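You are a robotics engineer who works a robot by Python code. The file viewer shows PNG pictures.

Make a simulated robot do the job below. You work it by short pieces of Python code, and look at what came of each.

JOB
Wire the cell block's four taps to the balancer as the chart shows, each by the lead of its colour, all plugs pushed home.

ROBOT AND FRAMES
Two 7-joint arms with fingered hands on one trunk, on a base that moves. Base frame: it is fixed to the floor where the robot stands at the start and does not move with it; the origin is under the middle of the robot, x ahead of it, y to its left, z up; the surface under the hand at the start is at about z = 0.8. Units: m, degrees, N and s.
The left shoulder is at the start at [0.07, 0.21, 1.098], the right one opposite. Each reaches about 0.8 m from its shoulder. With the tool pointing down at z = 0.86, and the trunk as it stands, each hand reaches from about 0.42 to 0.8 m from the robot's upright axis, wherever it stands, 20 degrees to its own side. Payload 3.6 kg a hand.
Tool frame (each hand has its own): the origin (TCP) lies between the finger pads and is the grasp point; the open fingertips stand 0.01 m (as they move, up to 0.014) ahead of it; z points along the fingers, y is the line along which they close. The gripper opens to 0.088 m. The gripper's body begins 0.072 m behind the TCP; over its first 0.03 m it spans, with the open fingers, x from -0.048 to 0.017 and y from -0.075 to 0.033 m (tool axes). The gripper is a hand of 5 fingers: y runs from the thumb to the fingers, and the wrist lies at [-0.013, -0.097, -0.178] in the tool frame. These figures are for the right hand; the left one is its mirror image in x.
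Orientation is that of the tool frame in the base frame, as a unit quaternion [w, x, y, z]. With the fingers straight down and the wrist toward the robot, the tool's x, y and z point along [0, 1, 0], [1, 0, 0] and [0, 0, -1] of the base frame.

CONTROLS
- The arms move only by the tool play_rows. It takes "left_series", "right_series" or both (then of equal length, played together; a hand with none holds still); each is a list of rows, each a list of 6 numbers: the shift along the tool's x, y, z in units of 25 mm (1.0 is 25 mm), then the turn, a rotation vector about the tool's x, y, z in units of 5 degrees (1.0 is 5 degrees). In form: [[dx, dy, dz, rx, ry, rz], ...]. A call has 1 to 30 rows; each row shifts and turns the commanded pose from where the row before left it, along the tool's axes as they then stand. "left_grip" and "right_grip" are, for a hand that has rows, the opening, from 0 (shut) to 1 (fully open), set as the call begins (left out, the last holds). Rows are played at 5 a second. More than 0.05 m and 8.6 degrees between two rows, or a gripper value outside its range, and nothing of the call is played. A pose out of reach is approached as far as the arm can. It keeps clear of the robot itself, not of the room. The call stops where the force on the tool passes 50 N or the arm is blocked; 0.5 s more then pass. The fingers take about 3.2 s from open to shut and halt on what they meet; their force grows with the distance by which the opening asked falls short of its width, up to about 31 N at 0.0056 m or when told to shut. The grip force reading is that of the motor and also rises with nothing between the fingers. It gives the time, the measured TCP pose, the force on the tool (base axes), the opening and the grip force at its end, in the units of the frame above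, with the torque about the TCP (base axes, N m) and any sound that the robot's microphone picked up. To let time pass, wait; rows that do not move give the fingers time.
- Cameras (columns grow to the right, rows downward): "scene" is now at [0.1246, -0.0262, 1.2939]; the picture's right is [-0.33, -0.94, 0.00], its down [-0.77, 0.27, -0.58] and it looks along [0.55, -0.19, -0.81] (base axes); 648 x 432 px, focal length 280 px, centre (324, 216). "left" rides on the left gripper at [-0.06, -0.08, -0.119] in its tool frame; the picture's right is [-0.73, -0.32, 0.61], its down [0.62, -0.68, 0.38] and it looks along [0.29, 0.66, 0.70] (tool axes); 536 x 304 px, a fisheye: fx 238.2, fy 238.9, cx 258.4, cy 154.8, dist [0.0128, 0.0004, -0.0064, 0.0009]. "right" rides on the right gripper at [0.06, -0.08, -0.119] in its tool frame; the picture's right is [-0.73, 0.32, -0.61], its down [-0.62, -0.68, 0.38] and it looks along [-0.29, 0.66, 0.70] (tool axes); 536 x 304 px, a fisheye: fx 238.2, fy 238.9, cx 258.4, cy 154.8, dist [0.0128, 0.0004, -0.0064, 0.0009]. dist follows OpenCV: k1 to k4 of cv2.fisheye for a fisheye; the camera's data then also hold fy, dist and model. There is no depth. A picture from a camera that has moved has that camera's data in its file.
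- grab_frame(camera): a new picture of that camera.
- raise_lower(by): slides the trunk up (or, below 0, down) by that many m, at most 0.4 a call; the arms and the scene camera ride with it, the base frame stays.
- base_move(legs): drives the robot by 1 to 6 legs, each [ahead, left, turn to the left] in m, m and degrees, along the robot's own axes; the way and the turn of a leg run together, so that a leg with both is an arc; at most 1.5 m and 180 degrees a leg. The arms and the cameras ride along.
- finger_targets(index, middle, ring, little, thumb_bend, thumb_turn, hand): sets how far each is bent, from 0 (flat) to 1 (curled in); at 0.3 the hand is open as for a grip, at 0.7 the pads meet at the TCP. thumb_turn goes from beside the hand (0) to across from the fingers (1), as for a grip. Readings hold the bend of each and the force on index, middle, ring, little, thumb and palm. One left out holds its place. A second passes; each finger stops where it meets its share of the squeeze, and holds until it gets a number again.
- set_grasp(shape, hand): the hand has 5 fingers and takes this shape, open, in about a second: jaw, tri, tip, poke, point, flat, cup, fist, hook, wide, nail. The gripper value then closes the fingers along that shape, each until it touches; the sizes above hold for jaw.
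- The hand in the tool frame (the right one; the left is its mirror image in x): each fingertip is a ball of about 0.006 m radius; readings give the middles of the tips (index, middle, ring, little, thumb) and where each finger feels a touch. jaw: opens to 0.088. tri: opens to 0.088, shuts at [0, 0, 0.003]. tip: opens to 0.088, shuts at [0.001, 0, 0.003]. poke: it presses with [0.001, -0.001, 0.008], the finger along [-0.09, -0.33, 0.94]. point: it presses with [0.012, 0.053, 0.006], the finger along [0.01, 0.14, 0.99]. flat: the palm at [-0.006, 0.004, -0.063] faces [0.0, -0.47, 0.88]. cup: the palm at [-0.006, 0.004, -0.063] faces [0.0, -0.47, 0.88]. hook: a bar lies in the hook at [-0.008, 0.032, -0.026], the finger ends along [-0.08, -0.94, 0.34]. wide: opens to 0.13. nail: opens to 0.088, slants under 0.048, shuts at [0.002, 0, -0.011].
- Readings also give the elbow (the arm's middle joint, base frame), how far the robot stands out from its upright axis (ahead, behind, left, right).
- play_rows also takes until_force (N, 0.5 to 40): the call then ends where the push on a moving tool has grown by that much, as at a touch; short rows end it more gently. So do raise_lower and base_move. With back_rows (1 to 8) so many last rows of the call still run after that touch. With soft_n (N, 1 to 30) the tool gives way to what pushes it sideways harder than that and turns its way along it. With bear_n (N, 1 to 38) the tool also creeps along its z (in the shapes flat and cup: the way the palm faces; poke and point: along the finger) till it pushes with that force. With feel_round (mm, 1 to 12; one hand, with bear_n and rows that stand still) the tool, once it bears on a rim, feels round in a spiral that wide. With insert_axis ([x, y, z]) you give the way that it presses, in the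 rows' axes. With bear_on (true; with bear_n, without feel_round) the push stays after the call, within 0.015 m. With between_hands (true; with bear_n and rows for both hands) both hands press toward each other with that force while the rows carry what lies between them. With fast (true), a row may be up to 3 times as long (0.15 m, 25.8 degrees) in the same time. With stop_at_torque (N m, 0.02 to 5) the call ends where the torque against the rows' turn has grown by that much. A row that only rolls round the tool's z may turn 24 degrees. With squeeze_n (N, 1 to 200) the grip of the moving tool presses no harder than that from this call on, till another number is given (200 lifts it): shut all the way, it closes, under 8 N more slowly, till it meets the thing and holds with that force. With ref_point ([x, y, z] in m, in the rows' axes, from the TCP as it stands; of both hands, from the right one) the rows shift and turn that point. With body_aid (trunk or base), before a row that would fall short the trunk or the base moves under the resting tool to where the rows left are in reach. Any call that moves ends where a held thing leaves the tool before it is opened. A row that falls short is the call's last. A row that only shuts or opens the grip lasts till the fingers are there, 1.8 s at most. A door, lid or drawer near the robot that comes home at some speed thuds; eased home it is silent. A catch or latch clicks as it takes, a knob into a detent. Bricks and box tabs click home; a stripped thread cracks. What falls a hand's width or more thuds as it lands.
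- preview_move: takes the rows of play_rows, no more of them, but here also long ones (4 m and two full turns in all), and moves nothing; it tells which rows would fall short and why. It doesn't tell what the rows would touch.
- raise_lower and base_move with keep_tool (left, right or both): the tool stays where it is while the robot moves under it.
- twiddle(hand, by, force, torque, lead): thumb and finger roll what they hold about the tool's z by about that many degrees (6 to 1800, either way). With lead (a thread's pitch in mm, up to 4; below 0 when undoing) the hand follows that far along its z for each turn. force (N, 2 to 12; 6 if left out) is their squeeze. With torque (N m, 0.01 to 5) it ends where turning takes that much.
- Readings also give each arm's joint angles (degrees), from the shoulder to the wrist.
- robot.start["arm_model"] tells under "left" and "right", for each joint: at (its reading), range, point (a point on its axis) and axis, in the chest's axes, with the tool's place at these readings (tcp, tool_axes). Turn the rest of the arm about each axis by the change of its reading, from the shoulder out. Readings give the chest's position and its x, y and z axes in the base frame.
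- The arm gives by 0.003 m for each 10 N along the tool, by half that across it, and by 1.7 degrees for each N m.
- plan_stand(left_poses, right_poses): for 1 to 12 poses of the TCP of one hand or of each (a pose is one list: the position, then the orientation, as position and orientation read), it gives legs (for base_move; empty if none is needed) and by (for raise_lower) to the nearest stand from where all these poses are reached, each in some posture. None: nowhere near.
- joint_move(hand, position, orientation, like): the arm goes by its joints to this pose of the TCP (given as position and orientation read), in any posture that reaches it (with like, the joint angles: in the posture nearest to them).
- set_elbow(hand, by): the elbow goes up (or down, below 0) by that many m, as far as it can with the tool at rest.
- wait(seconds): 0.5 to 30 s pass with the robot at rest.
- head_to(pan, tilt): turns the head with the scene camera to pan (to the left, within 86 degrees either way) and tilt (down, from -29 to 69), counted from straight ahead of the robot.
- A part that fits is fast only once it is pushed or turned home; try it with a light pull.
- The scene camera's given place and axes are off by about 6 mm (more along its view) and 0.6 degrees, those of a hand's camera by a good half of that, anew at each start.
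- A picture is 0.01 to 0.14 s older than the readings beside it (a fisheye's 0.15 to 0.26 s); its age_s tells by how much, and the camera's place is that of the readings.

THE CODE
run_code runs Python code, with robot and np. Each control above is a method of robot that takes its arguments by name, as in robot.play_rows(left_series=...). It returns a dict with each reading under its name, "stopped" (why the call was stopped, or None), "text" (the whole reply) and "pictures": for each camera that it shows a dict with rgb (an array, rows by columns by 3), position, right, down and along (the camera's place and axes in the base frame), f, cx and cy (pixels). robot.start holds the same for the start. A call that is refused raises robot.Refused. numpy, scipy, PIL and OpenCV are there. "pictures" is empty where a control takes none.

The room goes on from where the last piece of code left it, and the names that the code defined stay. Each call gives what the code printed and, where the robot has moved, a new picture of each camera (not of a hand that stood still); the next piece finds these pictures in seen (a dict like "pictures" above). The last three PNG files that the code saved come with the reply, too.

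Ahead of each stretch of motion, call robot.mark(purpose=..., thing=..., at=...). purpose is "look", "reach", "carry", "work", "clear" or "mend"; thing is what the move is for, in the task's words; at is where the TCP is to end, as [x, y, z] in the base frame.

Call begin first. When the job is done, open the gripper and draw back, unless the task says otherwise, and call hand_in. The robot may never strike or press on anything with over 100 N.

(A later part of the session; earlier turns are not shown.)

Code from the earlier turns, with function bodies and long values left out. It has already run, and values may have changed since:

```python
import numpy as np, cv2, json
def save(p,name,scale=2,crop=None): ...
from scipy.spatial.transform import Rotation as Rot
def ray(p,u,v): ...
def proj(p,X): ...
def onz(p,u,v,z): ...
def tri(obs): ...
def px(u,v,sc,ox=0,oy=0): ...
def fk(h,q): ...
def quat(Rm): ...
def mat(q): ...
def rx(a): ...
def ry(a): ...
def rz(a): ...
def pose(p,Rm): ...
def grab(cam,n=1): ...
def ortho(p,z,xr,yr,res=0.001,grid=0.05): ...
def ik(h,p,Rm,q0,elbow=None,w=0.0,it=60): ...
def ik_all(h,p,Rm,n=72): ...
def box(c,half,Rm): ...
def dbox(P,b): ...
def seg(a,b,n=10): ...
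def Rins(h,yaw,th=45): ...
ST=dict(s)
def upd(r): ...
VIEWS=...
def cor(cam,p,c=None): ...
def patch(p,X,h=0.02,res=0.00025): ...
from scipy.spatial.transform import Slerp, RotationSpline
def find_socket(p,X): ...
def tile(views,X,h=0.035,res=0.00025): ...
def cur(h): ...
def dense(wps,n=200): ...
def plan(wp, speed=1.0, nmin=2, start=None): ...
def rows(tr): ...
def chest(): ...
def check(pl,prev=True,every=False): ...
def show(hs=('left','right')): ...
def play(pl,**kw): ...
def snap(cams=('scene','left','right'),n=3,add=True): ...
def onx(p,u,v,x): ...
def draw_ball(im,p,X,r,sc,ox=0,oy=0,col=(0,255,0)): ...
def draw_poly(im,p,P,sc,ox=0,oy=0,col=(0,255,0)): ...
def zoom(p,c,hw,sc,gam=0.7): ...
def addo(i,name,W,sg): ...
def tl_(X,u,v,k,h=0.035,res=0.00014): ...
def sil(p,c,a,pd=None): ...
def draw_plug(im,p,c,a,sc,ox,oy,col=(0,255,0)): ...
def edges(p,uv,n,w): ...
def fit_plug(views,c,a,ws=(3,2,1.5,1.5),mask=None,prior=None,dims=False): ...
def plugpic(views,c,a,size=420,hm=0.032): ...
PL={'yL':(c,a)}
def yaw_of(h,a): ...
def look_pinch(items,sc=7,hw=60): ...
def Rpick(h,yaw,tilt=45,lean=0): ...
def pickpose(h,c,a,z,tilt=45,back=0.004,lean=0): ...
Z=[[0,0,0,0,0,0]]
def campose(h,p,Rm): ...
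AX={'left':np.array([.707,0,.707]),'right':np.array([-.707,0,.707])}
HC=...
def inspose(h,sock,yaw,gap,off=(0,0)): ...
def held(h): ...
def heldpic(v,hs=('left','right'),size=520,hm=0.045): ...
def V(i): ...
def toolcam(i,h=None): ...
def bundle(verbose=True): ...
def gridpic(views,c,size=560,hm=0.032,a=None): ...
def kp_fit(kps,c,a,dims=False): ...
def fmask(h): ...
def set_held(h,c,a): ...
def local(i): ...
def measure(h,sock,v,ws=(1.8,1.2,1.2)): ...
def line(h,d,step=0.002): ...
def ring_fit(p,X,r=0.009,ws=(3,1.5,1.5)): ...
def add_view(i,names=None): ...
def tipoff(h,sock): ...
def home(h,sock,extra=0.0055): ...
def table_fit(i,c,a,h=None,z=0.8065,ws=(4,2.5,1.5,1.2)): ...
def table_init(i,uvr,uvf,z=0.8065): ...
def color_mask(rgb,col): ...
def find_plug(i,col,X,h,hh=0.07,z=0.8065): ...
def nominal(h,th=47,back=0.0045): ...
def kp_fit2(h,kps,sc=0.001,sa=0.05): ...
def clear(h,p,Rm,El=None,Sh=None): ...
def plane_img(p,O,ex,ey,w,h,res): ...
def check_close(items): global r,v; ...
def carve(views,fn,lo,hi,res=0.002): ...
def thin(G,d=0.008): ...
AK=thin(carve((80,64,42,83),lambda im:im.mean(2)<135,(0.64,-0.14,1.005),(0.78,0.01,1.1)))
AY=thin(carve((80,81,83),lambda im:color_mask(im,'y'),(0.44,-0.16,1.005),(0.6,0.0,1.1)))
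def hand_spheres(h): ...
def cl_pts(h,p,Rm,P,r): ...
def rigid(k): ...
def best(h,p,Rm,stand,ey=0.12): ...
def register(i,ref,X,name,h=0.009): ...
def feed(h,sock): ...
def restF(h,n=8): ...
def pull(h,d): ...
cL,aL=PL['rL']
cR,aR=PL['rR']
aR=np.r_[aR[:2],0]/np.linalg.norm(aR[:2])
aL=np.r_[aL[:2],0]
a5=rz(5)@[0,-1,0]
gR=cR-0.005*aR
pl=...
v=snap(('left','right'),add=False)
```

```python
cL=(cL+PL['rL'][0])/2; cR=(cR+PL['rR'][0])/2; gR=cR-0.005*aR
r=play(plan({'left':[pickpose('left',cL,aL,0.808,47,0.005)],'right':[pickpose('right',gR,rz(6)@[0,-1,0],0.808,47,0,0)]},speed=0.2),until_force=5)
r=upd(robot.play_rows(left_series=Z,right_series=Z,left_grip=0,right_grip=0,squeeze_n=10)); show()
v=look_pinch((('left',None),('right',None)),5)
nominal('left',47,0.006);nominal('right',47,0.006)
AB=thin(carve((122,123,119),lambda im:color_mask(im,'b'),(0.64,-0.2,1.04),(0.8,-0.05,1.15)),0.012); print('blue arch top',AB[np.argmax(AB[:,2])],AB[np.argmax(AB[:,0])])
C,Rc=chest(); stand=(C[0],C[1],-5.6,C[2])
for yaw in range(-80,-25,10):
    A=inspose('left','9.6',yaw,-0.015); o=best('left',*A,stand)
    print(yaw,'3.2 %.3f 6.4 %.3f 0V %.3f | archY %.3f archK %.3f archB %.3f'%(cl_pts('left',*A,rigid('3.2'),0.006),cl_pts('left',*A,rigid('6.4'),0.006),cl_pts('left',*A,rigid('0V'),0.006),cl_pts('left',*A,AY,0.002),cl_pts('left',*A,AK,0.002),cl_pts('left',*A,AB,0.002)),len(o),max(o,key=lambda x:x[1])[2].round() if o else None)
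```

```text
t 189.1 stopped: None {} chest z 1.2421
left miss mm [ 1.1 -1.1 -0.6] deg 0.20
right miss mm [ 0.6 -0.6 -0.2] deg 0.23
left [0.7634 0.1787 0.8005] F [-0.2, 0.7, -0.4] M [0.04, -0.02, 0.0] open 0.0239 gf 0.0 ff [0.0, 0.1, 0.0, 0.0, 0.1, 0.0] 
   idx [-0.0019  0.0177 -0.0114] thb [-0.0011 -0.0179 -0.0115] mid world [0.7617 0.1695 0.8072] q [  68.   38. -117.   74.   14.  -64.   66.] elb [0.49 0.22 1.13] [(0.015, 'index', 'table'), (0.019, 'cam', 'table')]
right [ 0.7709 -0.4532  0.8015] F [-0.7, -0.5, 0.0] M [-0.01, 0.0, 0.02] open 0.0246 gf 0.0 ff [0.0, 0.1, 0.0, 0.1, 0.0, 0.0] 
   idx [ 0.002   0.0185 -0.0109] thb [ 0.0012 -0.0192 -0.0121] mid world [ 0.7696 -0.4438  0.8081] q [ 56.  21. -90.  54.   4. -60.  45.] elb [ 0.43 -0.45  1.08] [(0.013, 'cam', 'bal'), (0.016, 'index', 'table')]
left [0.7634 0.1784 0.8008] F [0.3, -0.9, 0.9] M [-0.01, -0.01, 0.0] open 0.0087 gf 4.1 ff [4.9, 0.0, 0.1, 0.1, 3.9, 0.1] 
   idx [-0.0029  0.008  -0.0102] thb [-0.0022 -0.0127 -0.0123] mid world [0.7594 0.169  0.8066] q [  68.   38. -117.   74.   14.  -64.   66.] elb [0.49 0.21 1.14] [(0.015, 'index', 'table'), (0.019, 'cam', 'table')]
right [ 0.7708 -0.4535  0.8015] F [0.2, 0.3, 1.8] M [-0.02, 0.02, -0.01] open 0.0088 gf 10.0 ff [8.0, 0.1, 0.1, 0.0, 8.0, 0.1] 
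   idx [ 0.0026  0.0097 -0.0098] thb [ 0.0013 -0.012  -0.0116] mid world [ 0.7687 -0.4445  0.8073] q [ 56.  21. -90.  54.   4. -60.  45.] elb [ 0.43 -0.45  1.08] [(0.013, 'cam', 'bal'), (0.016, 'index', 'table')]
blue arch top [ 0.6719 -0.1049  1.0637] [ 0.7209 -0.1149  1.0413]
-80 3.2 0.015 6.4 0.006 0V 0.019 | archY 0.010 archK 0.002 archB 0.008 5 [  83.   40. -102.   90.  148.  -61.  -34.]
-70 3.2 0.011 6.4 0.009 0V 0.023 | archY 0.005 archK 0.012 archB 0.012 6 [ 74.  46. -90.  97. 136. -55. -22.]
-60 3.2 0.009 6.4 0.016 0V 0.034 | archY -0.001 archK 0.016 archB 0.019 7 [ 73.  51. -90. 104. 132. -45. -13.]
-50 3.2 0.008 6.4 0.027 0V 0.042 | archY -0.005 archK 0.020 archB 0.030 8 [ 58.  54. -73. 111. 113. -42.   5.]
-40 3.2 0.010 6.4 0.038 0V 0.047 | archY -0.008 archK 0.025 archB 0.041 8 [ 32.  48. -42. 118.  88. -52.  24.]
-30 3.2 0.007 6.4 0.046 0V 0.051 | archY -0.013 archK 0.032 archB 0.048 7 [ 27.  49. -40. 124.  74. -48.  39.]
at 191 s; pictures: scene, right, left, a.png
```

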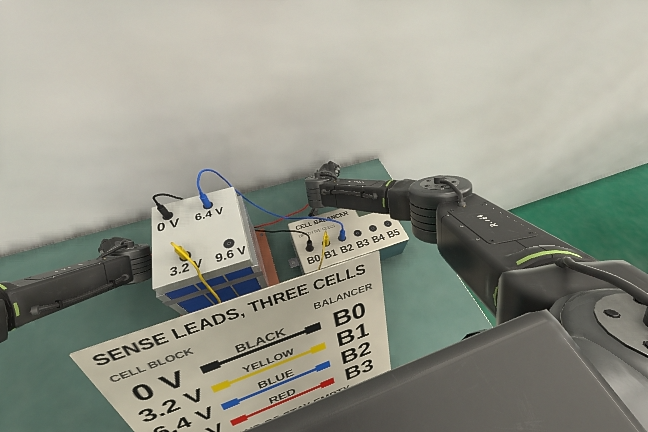

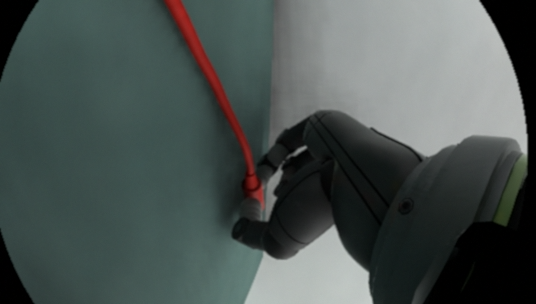

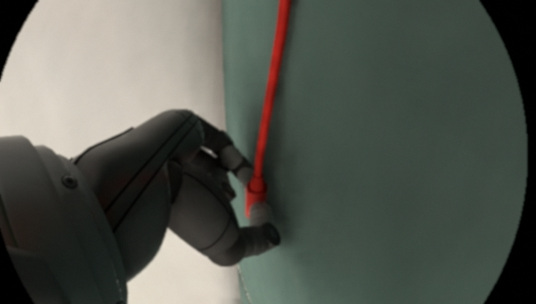

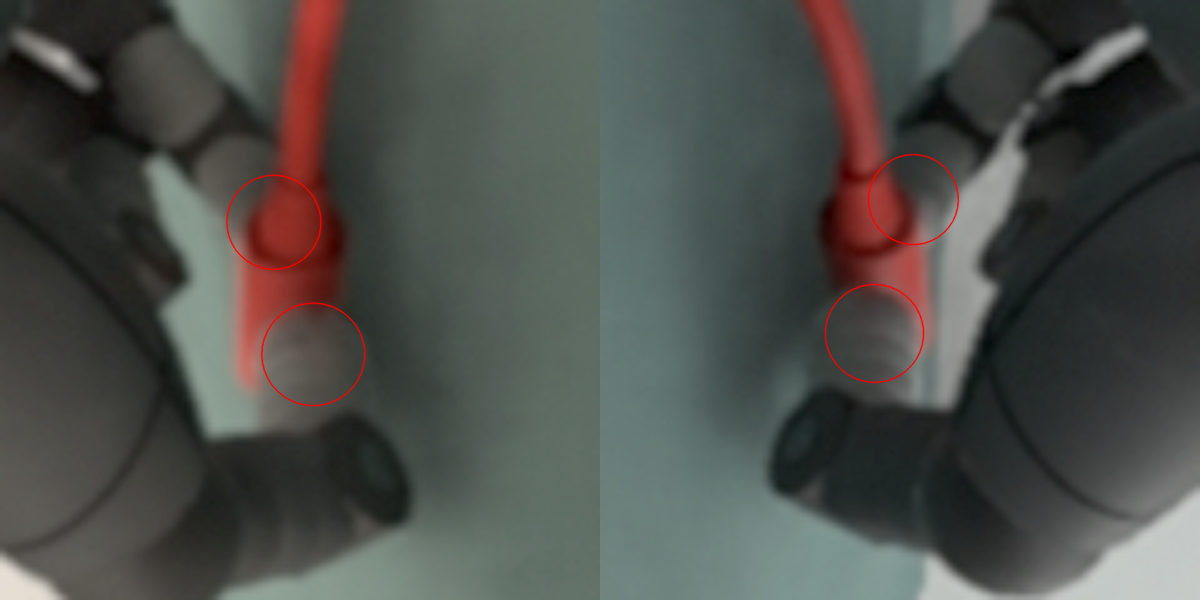

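```python
(p1,Rl),(p2,Rr)=cur('left'),cur('right')
robot.mark(purpose='carry',thing='red lead to 9.6 V and B3',at=[0.558,-0.12,1.04])
pl=plan({'left':[([0.81,0.178,0.828],Rpick('left',-10,45)),([0.828,0.172,0.89],Rpick('left',-8,36)),([0.815,0.13,1.05],Rpick('left',-12,10))],
         'right':[([0.777,-0.452,0.828],Rpick('right',2,45)),([0.777,-0.447,0.89],Rpick('right',-3,36)),([0.765,-0.445,1.04],Rpick('right',0,10))]},speed=0.7)
print([round(float(np.linalg.norm(a[0]-b[0])),3) for a,b in zip(pl['left'],pl['right'])]); check(pl,prev=False)
t=robot.preview_move(**{h+'_series':rows(tr) for h,tr in pl.items()})['text']; print(t.split('\n')[0])
if t.startswith('every row'):
    r=play(pl); v=snap(n=4); save(VIEWS[v['scene']][1],'a.png',4,(40,70,440,300))
```

```text
[0.632, 0.632, 0.632, 0.631, 0.63, 0.628, 0.624, 0.621, 0.617, 0.613, 0.609, 0.604, 0.598, 0.592, 0.586, 0.58, 0.577]
left 16 rows; end q [  95.   53. -100.   83.   67.  -55.   30.] elbow [0.46 0.28 1.25] err 0.0000 [((0.015, 0), ('index', 'table')), ((0.016, 9), ('index', 'wall')), ((0.019, 0), ('cam', 'table')), ((0.021, 0), ('fore', 'block'))]
right 16 rows; end q [ 71.  42. -65.  84.  47. -73.  30.] elbow [ 0.41 -0.56  1.17] err 0.0000 [((0.01, 7), ('index', 'wall')), ((0.013, 0), ('cam', 'bal')), ((0.016, 0), ('index', 'table')), ((0.019, 0), ('cam', 'table'))]
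every row is in reach
t 195.3 stopped: None {} chest z 1.2407
left miss mm [ 3.6 -1.2 -0.9] deg 0.62
right miss mm [-1.3 -0.3  0.7] deg 0.43
left [0.8186 0.1288 1.0491] F [-0.4, 0.4, -0.2] M [-0.03, 0.01, -0.03] open 0.0077 gf 4.6 ff [3.8, 0.0, 0.0, 0.1, 3.8, 0.0] 
   idx [-0.0029  0.008  -0.0102] thb [-0.003  -0.0127 -0.0115] mid world [0.8154 0.1245 1.0593] q [ 94.  53. -98.  83.  67. -57.  30.] elb [0.46 0.28 1.25] [(0.022, 'index', 'wall'), (0.037, 'palm', 'wall')]
right [ 0.7637 -0.4453  1.0407] F [-0.5, 0.0, -0.1] M [-0.01, 0.01, 0.04] open 0.0073 gf 10.2 ff [7.6, 0.1, 0.0, 0.0, 7.7, 0.0] 
   idx [ 0.0057  0.008  -0.0099] thb [ 0.0024 -0.0122 -0.0123] mid world [ 0.7615 -0.4394  1.0509] q [ 71.  43. -65.  86.  48. -73.  31.] elb [ 0.4  -0.56  1.18] [(0.024, 'index', 'wall'), (0.04, 'palm', 'wall')]
view 134 scene ['9.6', 'B3', 'B4', 'B5']
view 135 left []
view 136 right []
at 196 s; pictures: scene, right, left, a.png
```

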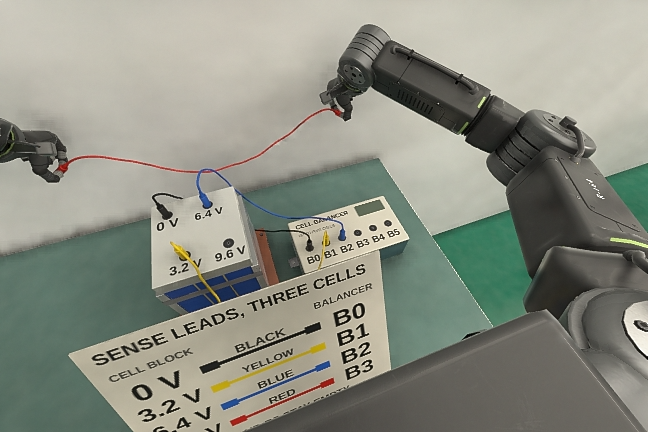

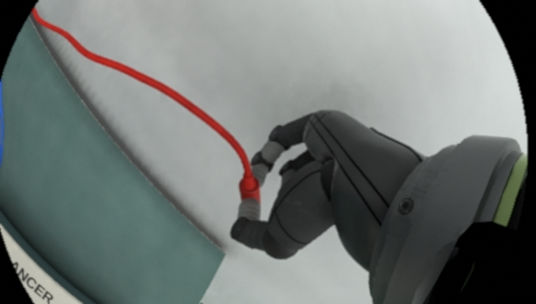

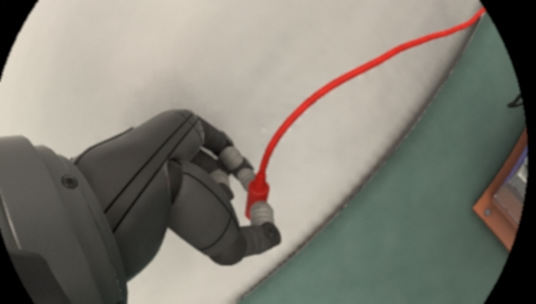

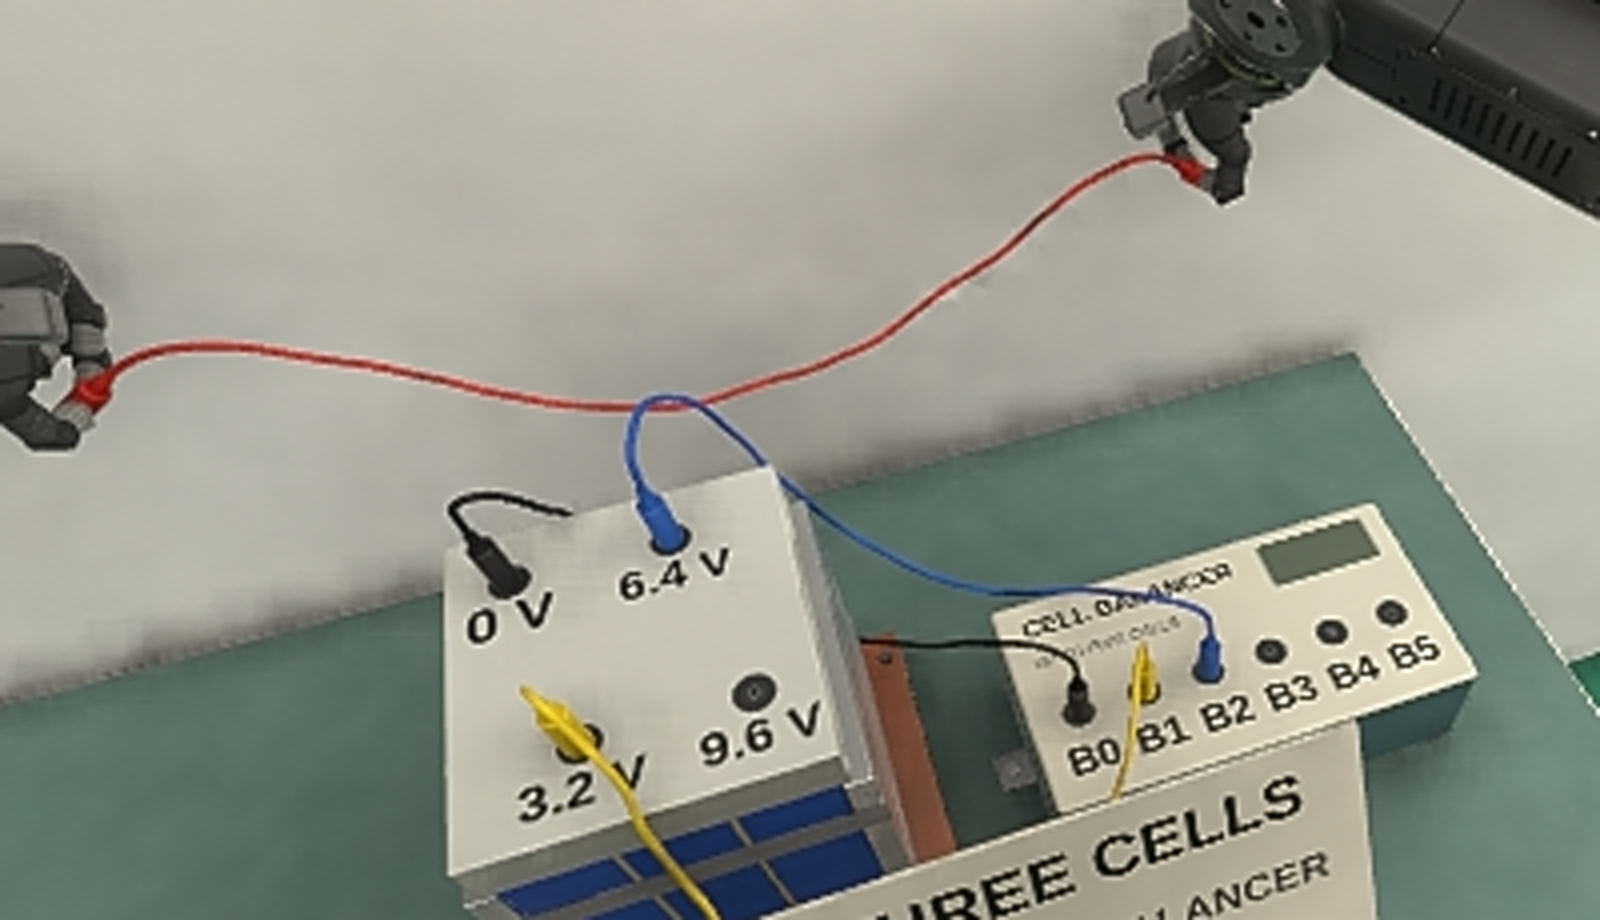

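```python
pl=plan({'left':[([0.745,0.0,1.165],Rpick('left',-28,-22)),([0.60,-0.095,1.15],Rpick('left',-52,-42)),inspose('left','9.6',-62,0.06)],
         'right':[([0.71,-0.53,1.15],Rpick('right',5,-20)),([0.62,-0.58,1.11],Rpick('right',8,-35)),([0.60,-0.55,1.06],Rpick('right',10,-42))]},speed=0.85)
print([round(float(np.linalg.norm(a[0]-b[0])),3) for a,b in zip(pl['left'],pl['right'])]); check(pl,prev=False)
t=robot.preview_move(**{h+'_series':rows(tr) for h,tr in pl.items()})['text']; print(t.split('\n')[0])
if t.startswith('every row'):
    r=play(pl); v=snap(n=4)
    gp=[gridpic([V(v[k]) for k in ks],held(h)[0]+0.008*held(h)[1]) for h,ks in(('left',('scene','right','left')),('right',('scene','left','right')))]
    save(np.vstack([np.hstack([g[0] for g in row]) for row in gp]),'a.png',1)
```

```text
[0.577, 0.575, 0.57, 0.564, 0.558, 0.552, 0.546, 0.54, 0.533, 0.526, 0.52, 0.515, 0.509, 0.503, 0.496, 0.487, 0.475, 0.456, 0.44, 0.432]
left 19 rows; end q [ 75.  52. -79. 107. 129. -54.  -2.] elbow [0.46 0.27 1.19] err 0.0000 [((0.022, 0), ('index', 'wall')), ((0.037, 0), ('palm', 'wall')), ((0.079, 0), ('wrist', 'wall')), ((0.092, 19), ('palm', 'block'))]
right 19 rows; end q [ 40.  76. -39.  84. 128. -63. -11.] elbow [ 0.24 -0.65  1.19] err 0.0000 [((0.024, 0), ('index', 'wall')), ((0.04, 0), ('palm', 'wall')), ((0.083, 0), ('wrist', 'wall')), ((0.129, 0), ('fore', 'wall'))]
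every row is in reach
t 200.7 stopped: None {} chest z 1.2407
left miss mm [-3.1 -2.8  1.4] deg 0.25
right miss mm [0.1 2.  0.6] deg 0.45
left [ 0.5551 -0.124   1.0893] F [-0.1, 0.2, -0.9] M [-0.01, 0.05, 0.02] open 0.0076 gf 4.5 ff [4.2, 0.0, 0.0, 0.1, 4.4, 0.0] 
   idx [-0.0029  0.008  -0.0102] thb [-0.003  -0.0127 -0.0115] mid world [ 0.559  -0.1187  1.0987] q [ 75.  52. -80. 109. 129. -53.  -2.] elb [0.46 0.27 1.19] [(0.094, 'palm', 'block'), (0.104, 'index', 'block')]
right [ 0.6001 -0.548   1.0606] F [0.7, 0.8, -0.1] M [0.0, 0.0, -0.01] open 0.0073 gf 9.5 ff [8.8, 0.0, 0.1, 0.1, 8.7, 0.1] 
   idx [ 0.003   0.0077 -0.0107] thb [ 0.0025 -0.0132 -0.0115] mid world [ 0.5984 -0.5537  1.0707] q [ 49.  79. -51.  85. 131. -60. -12.] elb [ 0.23 -0.65  1.2 ] [(0.172, 'index', 'wall'), (0.177, 'palm', 'wall')]
view 137 scene ['9.6', 'B3', 'B4', 'B5']
view 138 left ['9.6*[ 0.2 -1.2]']
view 139 right ['9.6', 'B3', 'B4', 'B5']
at 201 s; pictures: scene, right, left, a.png
```

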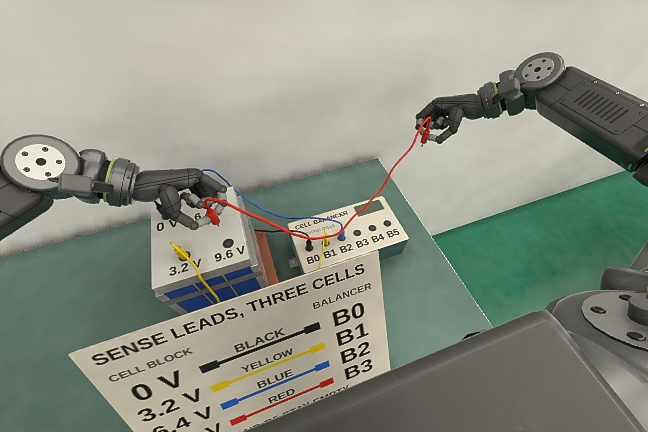

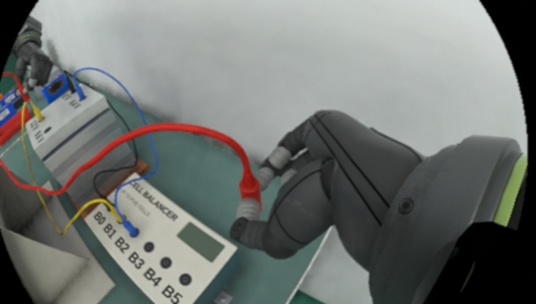

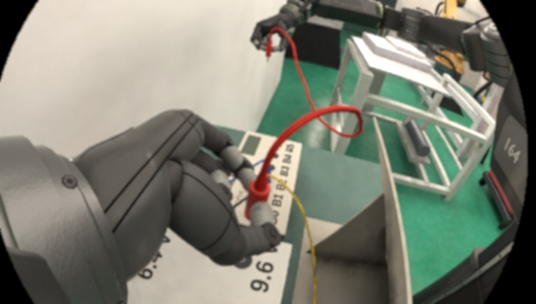

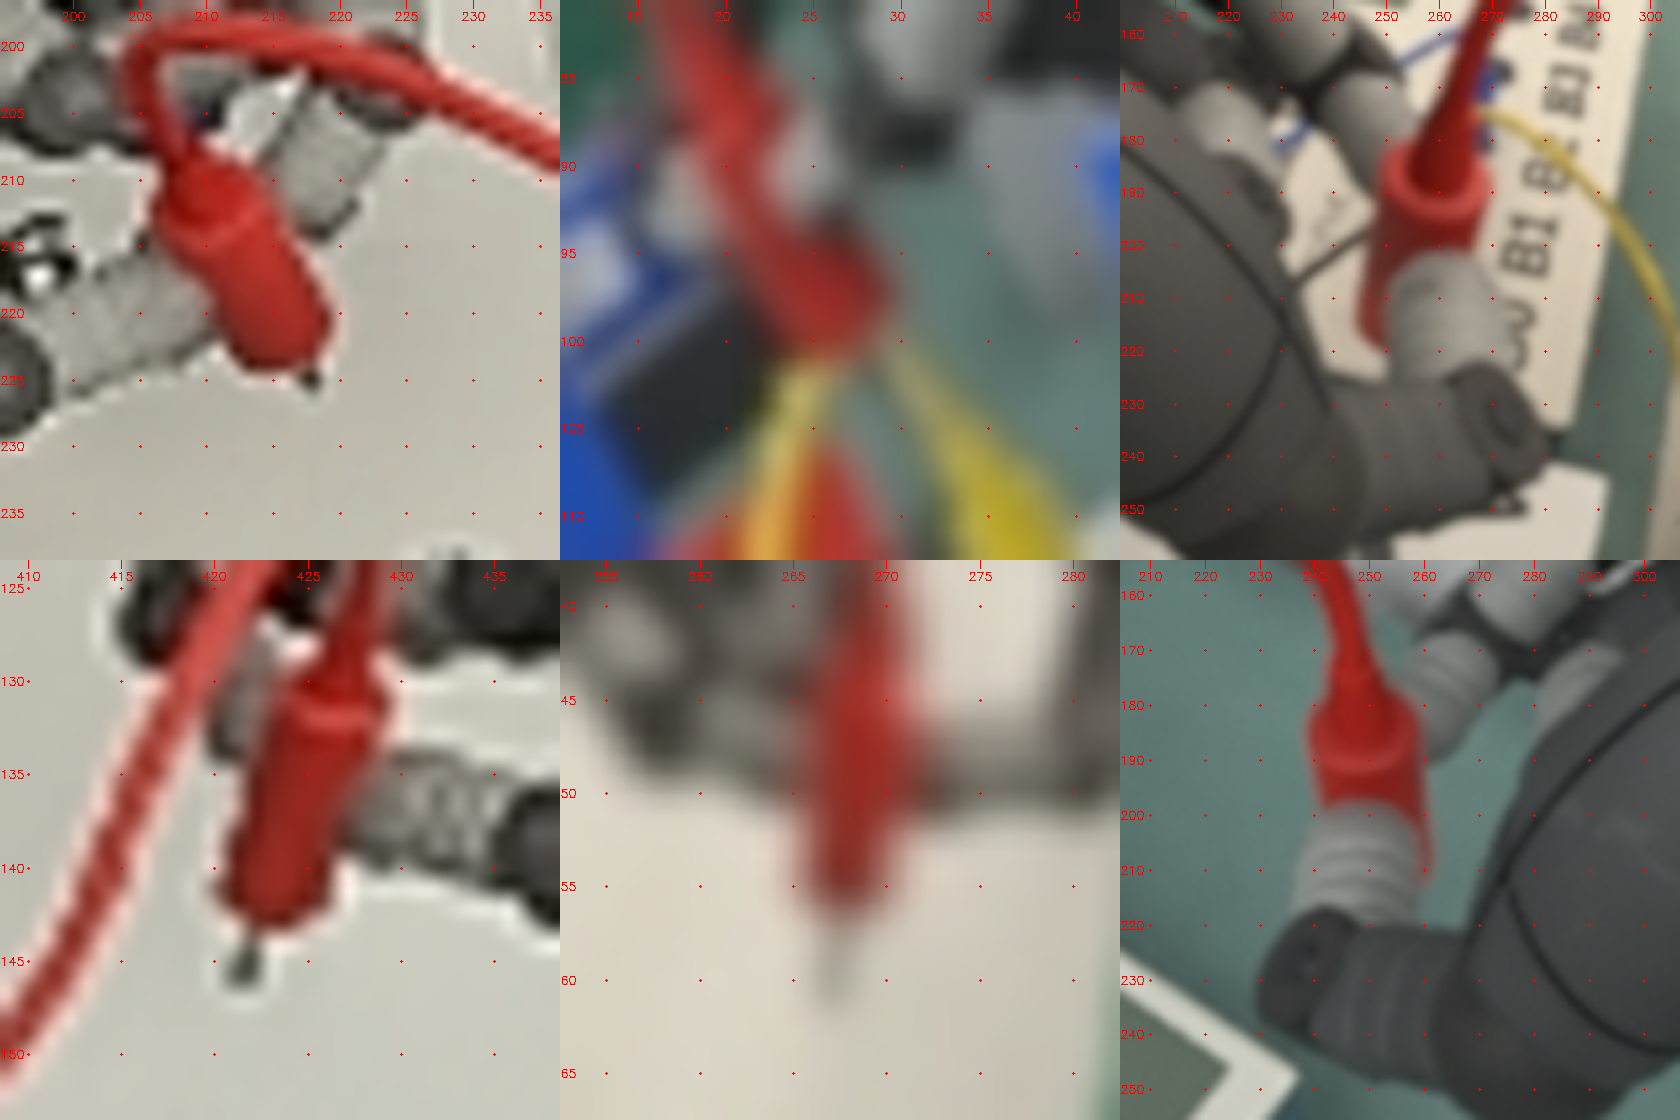

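```python
for i in v.values(): local(i)
Sv,Lv,Rv=V(v['scene']),V(v['left']),V(v['right'])
set_held('left',*kp_fit2('left',[(Sv,'r',(210.1,212),.4),(Sv,'f',(215.5,221),.4),(Sv,'t',(218,225.4),.3),(Lv,'r',(259.8,188.3),.4),(Lv,'f',(253.6,214.3),.9)],0.002,0.1))
set_held('right',*kp_fit2('right',[(Sv,'r',(426.3,130.8),.4),(Sv,'f',(423.2,141.2),.4),(Sv,'t',(421.4,146),.3),(Lv,'r',(268.9,45),.8),(Lv,'f',(267.8,56),.6),(Lv,'t',(267,61.2),.6),(Rv,'r',(248.6,184.6),.4),(Rv,'f',(253,210),.9)],0.002,0.1))
print(HC,AX)
A=inspose('left','9.6',-62,-0.015); print('3.2 %.3f 6.4 %.3f'%(cl_pts('left',*A,rigid('3.2'),0.006),cl_pts('left',*A,rigid('6.4'),0.006)))
A=inspose('left','9.6',-62,0.004); B=inspose('right','B3',16,0.085)
pl=plan({'left':[(A[0]+[0,0,0.02],A[1]),A],'right':[([0.595,-0.46,1.02],Rpick('right',13,-44)),B]},speed=0.45)
check(pl,prev=False); r=play(pl)
v=snap(n=6,add=False)
for i in v.values(): print(add_view(i,['B3','B4','B5']))
register(v['left'],33,[0.540,-0.135,1.004],'V96')
c,a=measure('left','9.6',v)
```

```text
kp res [-0.4 -0.1  0.1  0.6  0.2  0.3  0.1 -0.3 -1.  -0.3 -0.9  1.1 -0.4  0.3  0.6]
kp res [-0.2  1.  -0.4  0.7  0.4  1.   0.5 -1.1  0.  -1.2  0.1 -0.9  0.2 -0.1  0.7 -1.3 -0.7  0.7 -0.2  0.5  0.2]
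{'left': array([ 0.0019, -0.0051, -0.0057]), 'right': array([-0.0008, -0.0034, -0.0052])} {'left': array([ 0.7683, -0.0188,  0.6398]), 'right': array([-0.7166,  0.0036,  0.6975])}
3.2 0.011 6.4 0.010
left 16 rows; end q [ 69.  49. -81. 102. 131. -53.  -9.] elbow [0.46 0.26 1.17] err 0.0000 [((0.033, 16), ('palm', 'block')), ((0.045, 16), ('index', 'block')), ((0.052, 15), ('wrist', 'block')), ((0.091, 15), ('fore', 'block'))]
right 16 rows; end q [ 39.  76. -59. 111. 122. -35.  -3.] elbow [ 0.23 -0.65  1.17] err 0.0000 [((0.119, 16), ('palm', 'bal')), ((0.126, 16), ('cam', 'chart')), ((0.127, 16), ('index', 'bal')), ((0.141, 16), ('wrist', 'bal'))]
t 204.4 stopped: None {} chest z 1.2407
left miss mm [-0.8  2.7 -2.4] deg 0.37
right miss mm [-1.3 -1.2  0.1] deg 0.43
left [ 0.5589 -0.1207  1.0306] F [-0.5, -0.6, -0.8] M [0.02, -0.01, 0.0] open 0.0076 gf 4.8 ff [4.3, 0.0, 0.0, 0.0, 4.2, 0.1] 
   idx [-0.0029  0.008  -0.0102] thb [-0.003  -0.0127 -0.0115] mid world [ 0.5634 -0.1155  1.0398] q [ 68.  50. -80. 102. 130. -53.  -8.] elb [0.46 0.27 1.17] [(0.031, 'palm', 'block'), (0.043, 'index', 'block')]
right [ 0.5498 -0.3832  0.9816] F [0.3, 0.1, 0.3] M [0.01, -0.03, -0.01] open 0.0079 gf 10.2 ff [8.4, 0.1, 0.1, 0.1, 8.5, 0.0] 
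   idx [ 0.003   0.0086 -0.0116] thb [ 0.0016 -0.014  -0.0114] mid world [ 0.549  -0.3904  0.9912] q [ 37.  77. -57. 111. 122. -35.  -3.] elb [ 0.23 -0.65  1.17] [(0.119, 'palm', 'bal'), (0.126, 'cam', 'chart')]
[('B3', 0), ('B4', 0), ('B5', 0)]
[('B4', 0), ('B5', 0)]
[('B3*[-1.9  0.5]', 0), ('B4', 0)]
V96 score 0.92 [1.8 0.  0. ]
left tip-socket mm [0.5 2.4 3. ] axis [-0.0088  0.0092 -0.9999] [25, 24, 17] 0.17 | expected [-0.8  2.8  1.7]
at 204 s; pictures: scene, right, left, a.png
```

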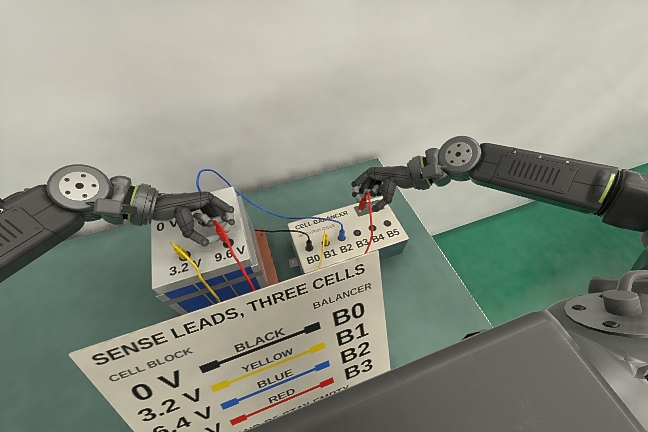

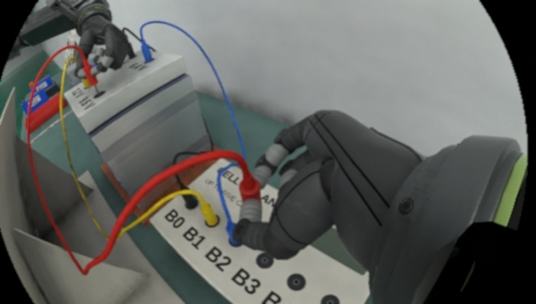

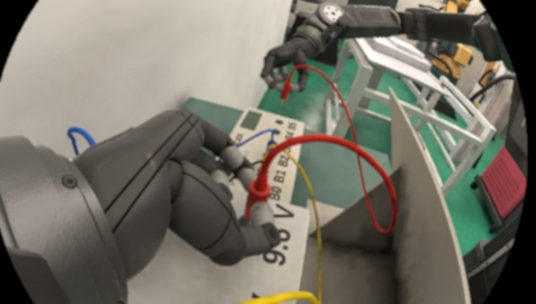

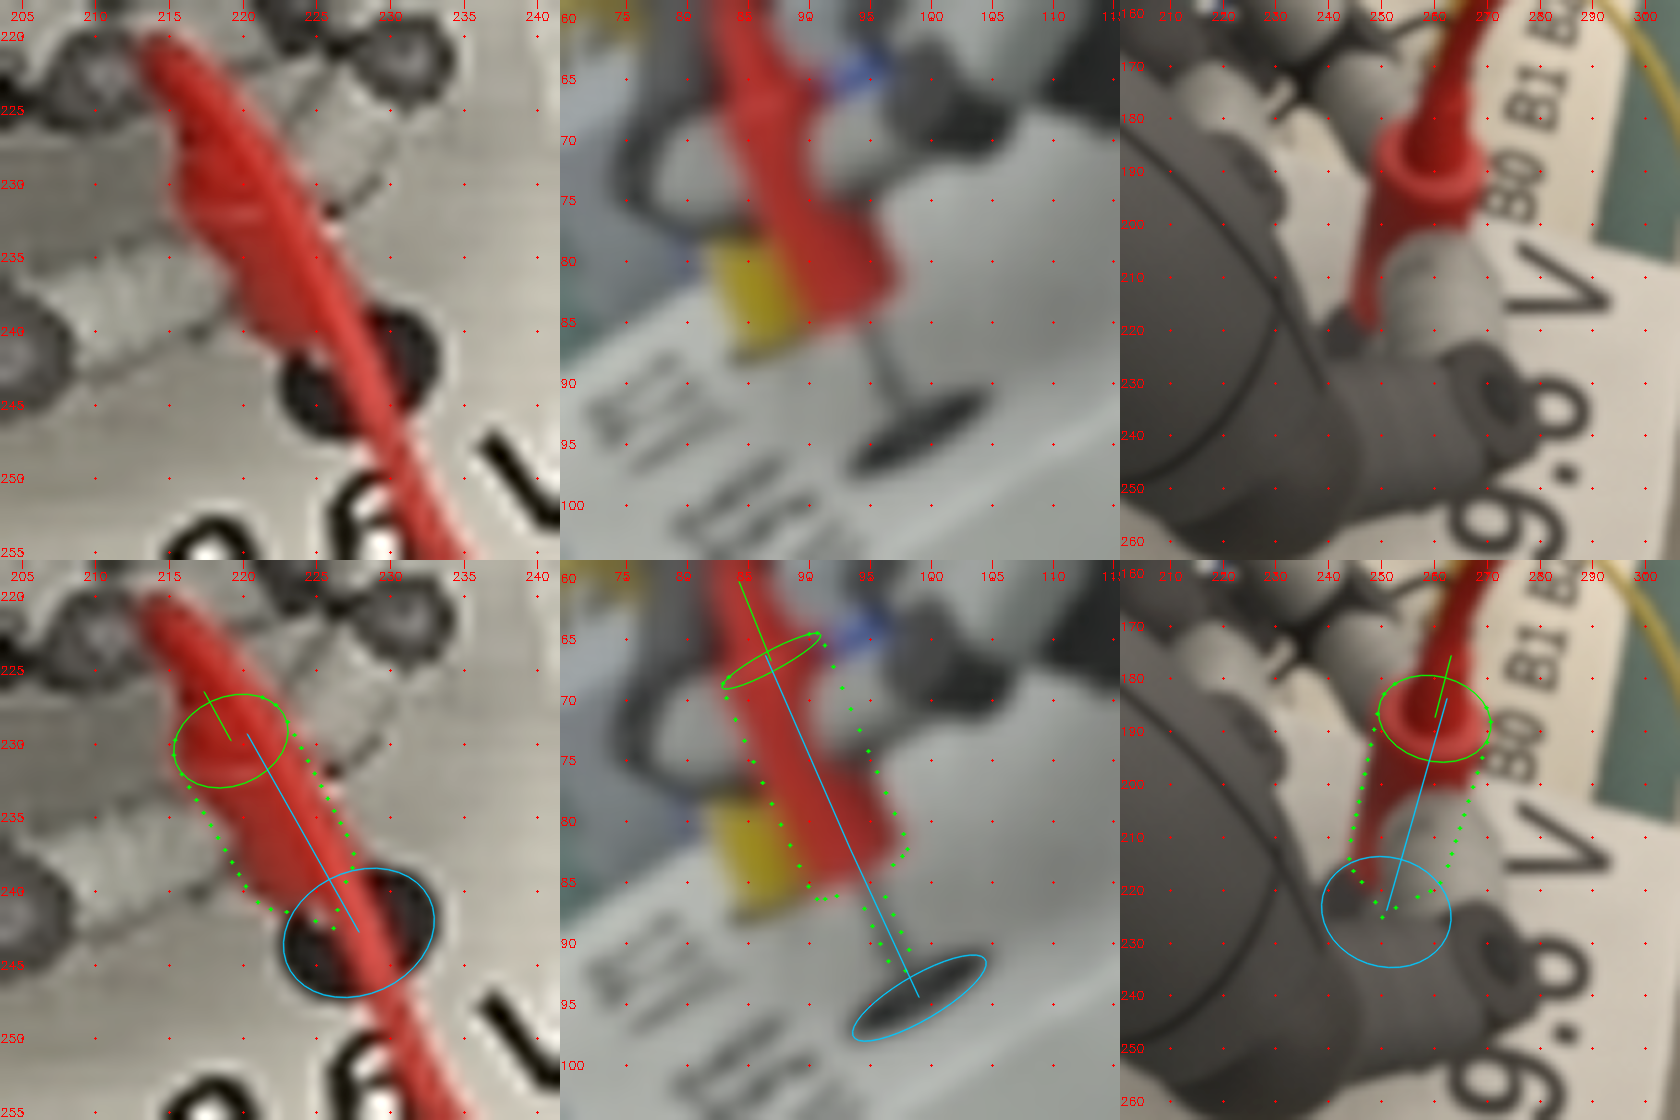

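```python
vR=dict(v)
def feed(h,sock):
    o=tipoff(h,sock); p,Rm=cur(h); p1=p+[-o[0],-o[1],-min(0.002,max(o[2]-0.003,0))]; end=p+[-o[0],-o[1],-o[2]-0.0065]
    n=int(np.ceil((p1[2]-end[2])/0.0015)); tr=[(p,Rm),(p1,Rm)]+[(p1+(end-p1)*i/n,Rm) for i in range(1,n+1)]
    r=play({h:tr},until_force=4); o=tipoff(h,sock); print('tip now',(o*1000).round(1)); return o
c0,a0=held('left'); set_held('left',c*0.9+c0*0.1,a*0.9+a0*0.1)
robot.mark(purpose='work',thing='red plug into 9.6 V',at=[0.5585,-0.123,1.014])
o=feed('left','9.6')
if o[2]<-0.003:
    r=home('left','9.6',extra=0.005)
    if r.get('heard'): f,dz=pull('left',0.0068)
v=snap(n=3,add=False); c,a=measure('left','9.6',v,ws=(2.5,1.5,1.2))
```

```text
t 206.8 stopped: stopped in row 8 (left hand): the force on the tool changed by as much as was asked; the commanded pose now lies on the row's line, as far along as the tool got {'stopped in row 8 (left hand)': "the force on the tool changed by as much as was asked; the commanded pose now lies on the row's line, as far along as the tool got"} chest z 1.2411
left miss mm [2.4 1.1 0.4] deg 0.00
left [ 0.561  -0.1221  1.0216] F [0.1, -0.2, -0.8] M [-0.01, -0.04, 0.02] open 0.0077 gf 8.8 ff [7.6, 0.0, 0.0, 0.1, 7.6, 0.0] 
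   idx [-0.0029  0.008  -0.0102] thb [-0.003  -0.0127 -0.0115] mid world [ 0.5655 -0.1169  1.0308] q [ 68.  49. -82. 102. 130. -52. -10.] elb [0.46 0.26 1.16] [(0.022, 'palm', 'block'), (0.034, 'index', 'block')]
tip now [ 2.4  1.1 -6.1]
t 208.5 stopped: None {} chest z 1.2422
left miss mm [-0.3 -1.3  5.9] deg 0.26
left [ 0.5607 -0.1234  1.0151] F [-1.4, 0.9, 14.8] M [0.04, -0.05, -0.01] open 0.0072 gf 25.2 ff [21.9, 0.0, 0.0, 0.1, 23.9, 0.0] 
   idx [-0.0033  0.0084 -0.0109] thb [-0.0061 -0.0124 -0.0114] mid world [ 0.5646 -0.1189  1.0258] q [ 67.  49. -82. 101. 130. -52. -11.] elb [0.46 0.26 1.16] [(0.015, 'palm', 'block'), (0.027, 'index', 'block')]
touch [[-0.001, 0.0043, -0.0074], None, None, None, [-0.0058, -0.0083, -0.0087]] tip now [  2.2  -0.4 -12.6]
left tip-socket mm [ -1.    4.5 -13. ] axis [-0.091   0.2032 -0.9749] [16, 16, 12] 0.28 | expected [  2.2  -0.4 -12.6]
at 209 s; pictures: scene, left, a.png
```

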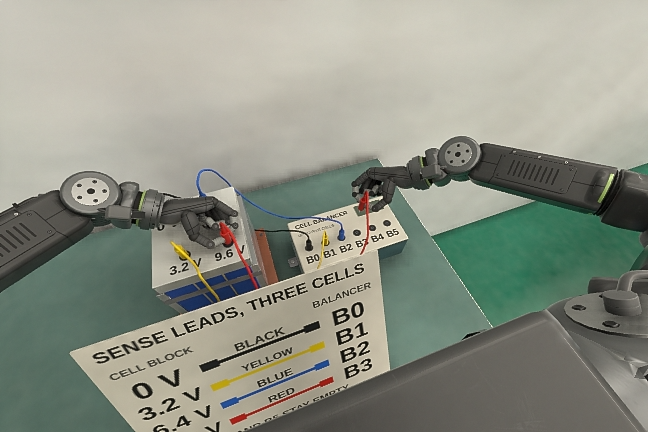

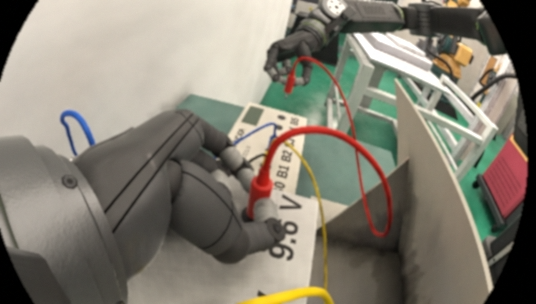

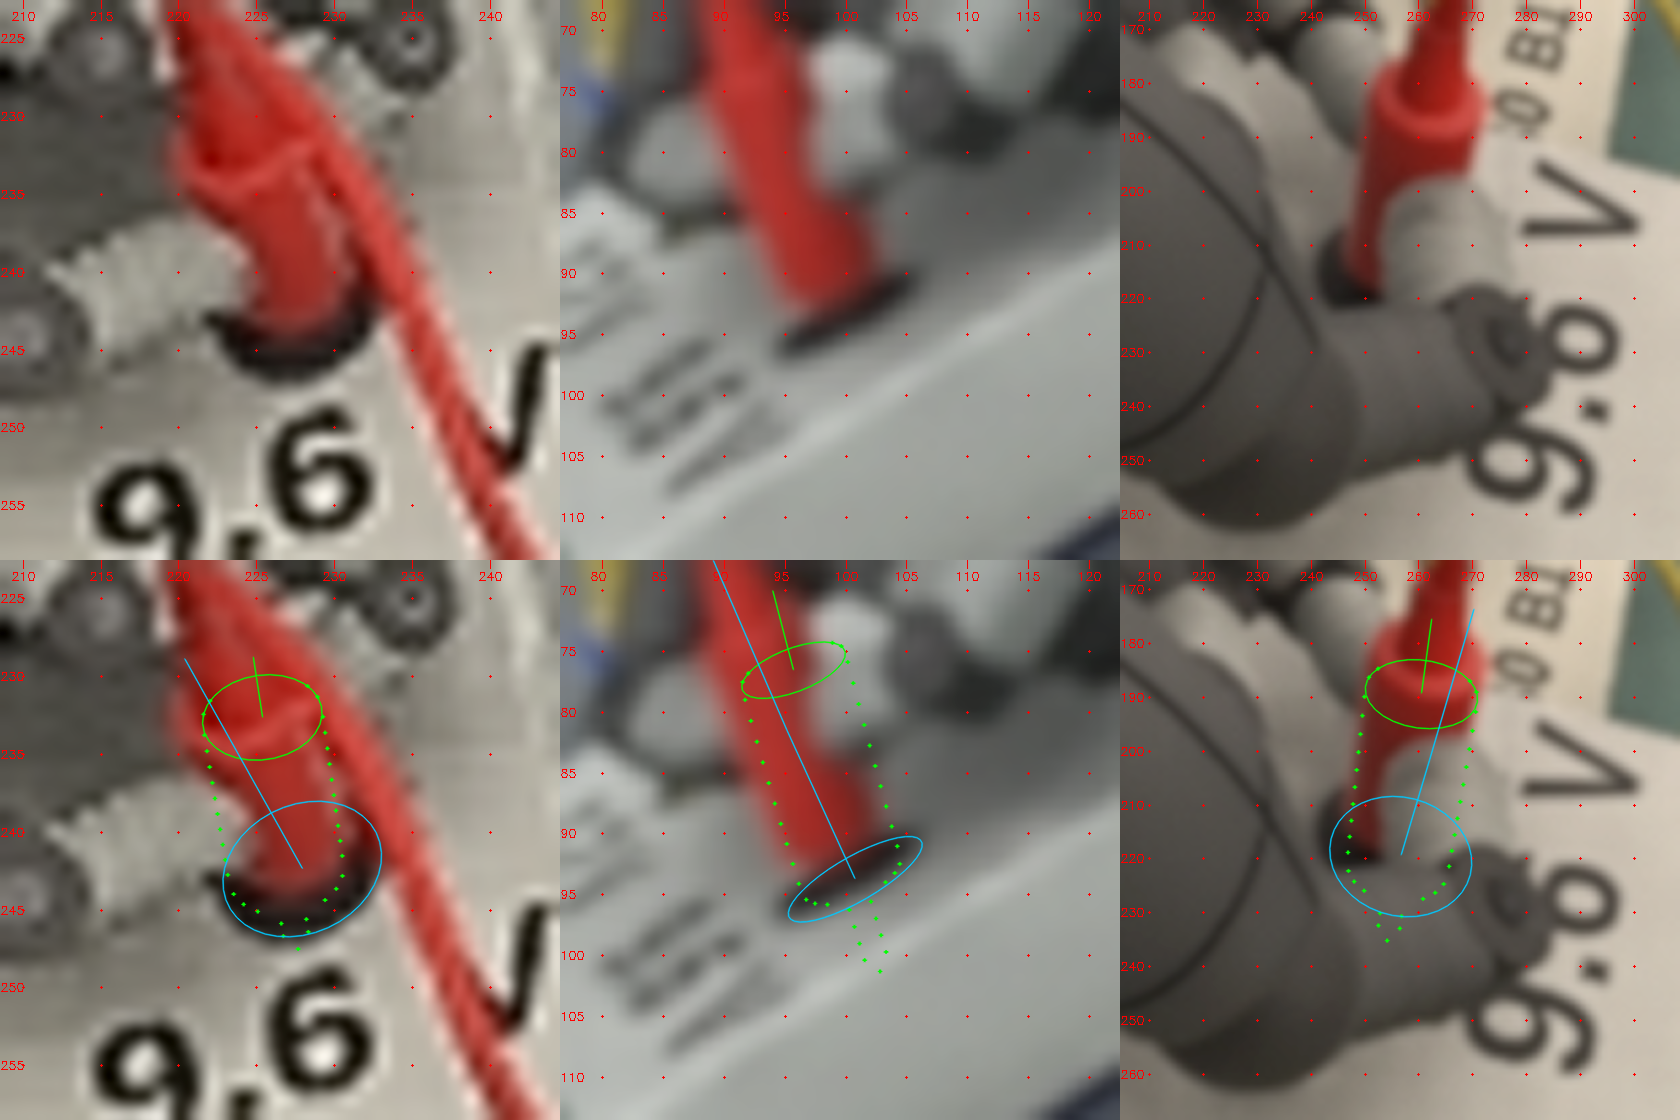

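```python
r=play(line('left',[-0.0015,0.0005,-0.0045],0.0012),until_force=12,squeeze_n=30); print(r.get('left_touch'),tipoff('left','9.6'))
v=snap(n=3,add=False)
for i in v.values(): add_view(i,['B3','B4','B5'])
c,a=measure('left','9.6',v,ws=(2.5,1.5,1.2))
```

```text
t 209.9 stopped: None {} chest z 1.2421
left miss mm [ 1.1 -0.3  3.2] deg 0.80
left [ 0.5603 -0.1232  1.0138] F [0.7, -0.4, 20.9] M [0.05, -0.54, -0.06] open 0.0063 gf 30.3 ff [27.0, 0.1, 0.0, 8.4, 29.0, 0.1] 
   idx [-0.0031  0.0077 -0.0111] thb [-0.0082 -0.0113 -0.0107] mid world [ 0.5634 -0.1192  1.0251] q [ 67.  49. -82. 101. 129. -52. -11.] elb [0.46 0.26 1.16] [(0.015, 'palm', 'block'), (0.027, 'index', 'block')]
[[-0.0008, 0.0027, -0.0069], None, None, [0.0401, 0.008, -0.0345], [-0.0065, -0.0091, -0.0095]] [ 0.0021 -0.0002 -0.0139]
left tip-socket mm [  0.1  -1.2 -13.3] axis [-0.0094  0.0164 -0.9998] [20, 25, 9] 0.23 | expected [  2.1  -0.2 -13.9]
at 210 s; pictures: scene, a.png
```

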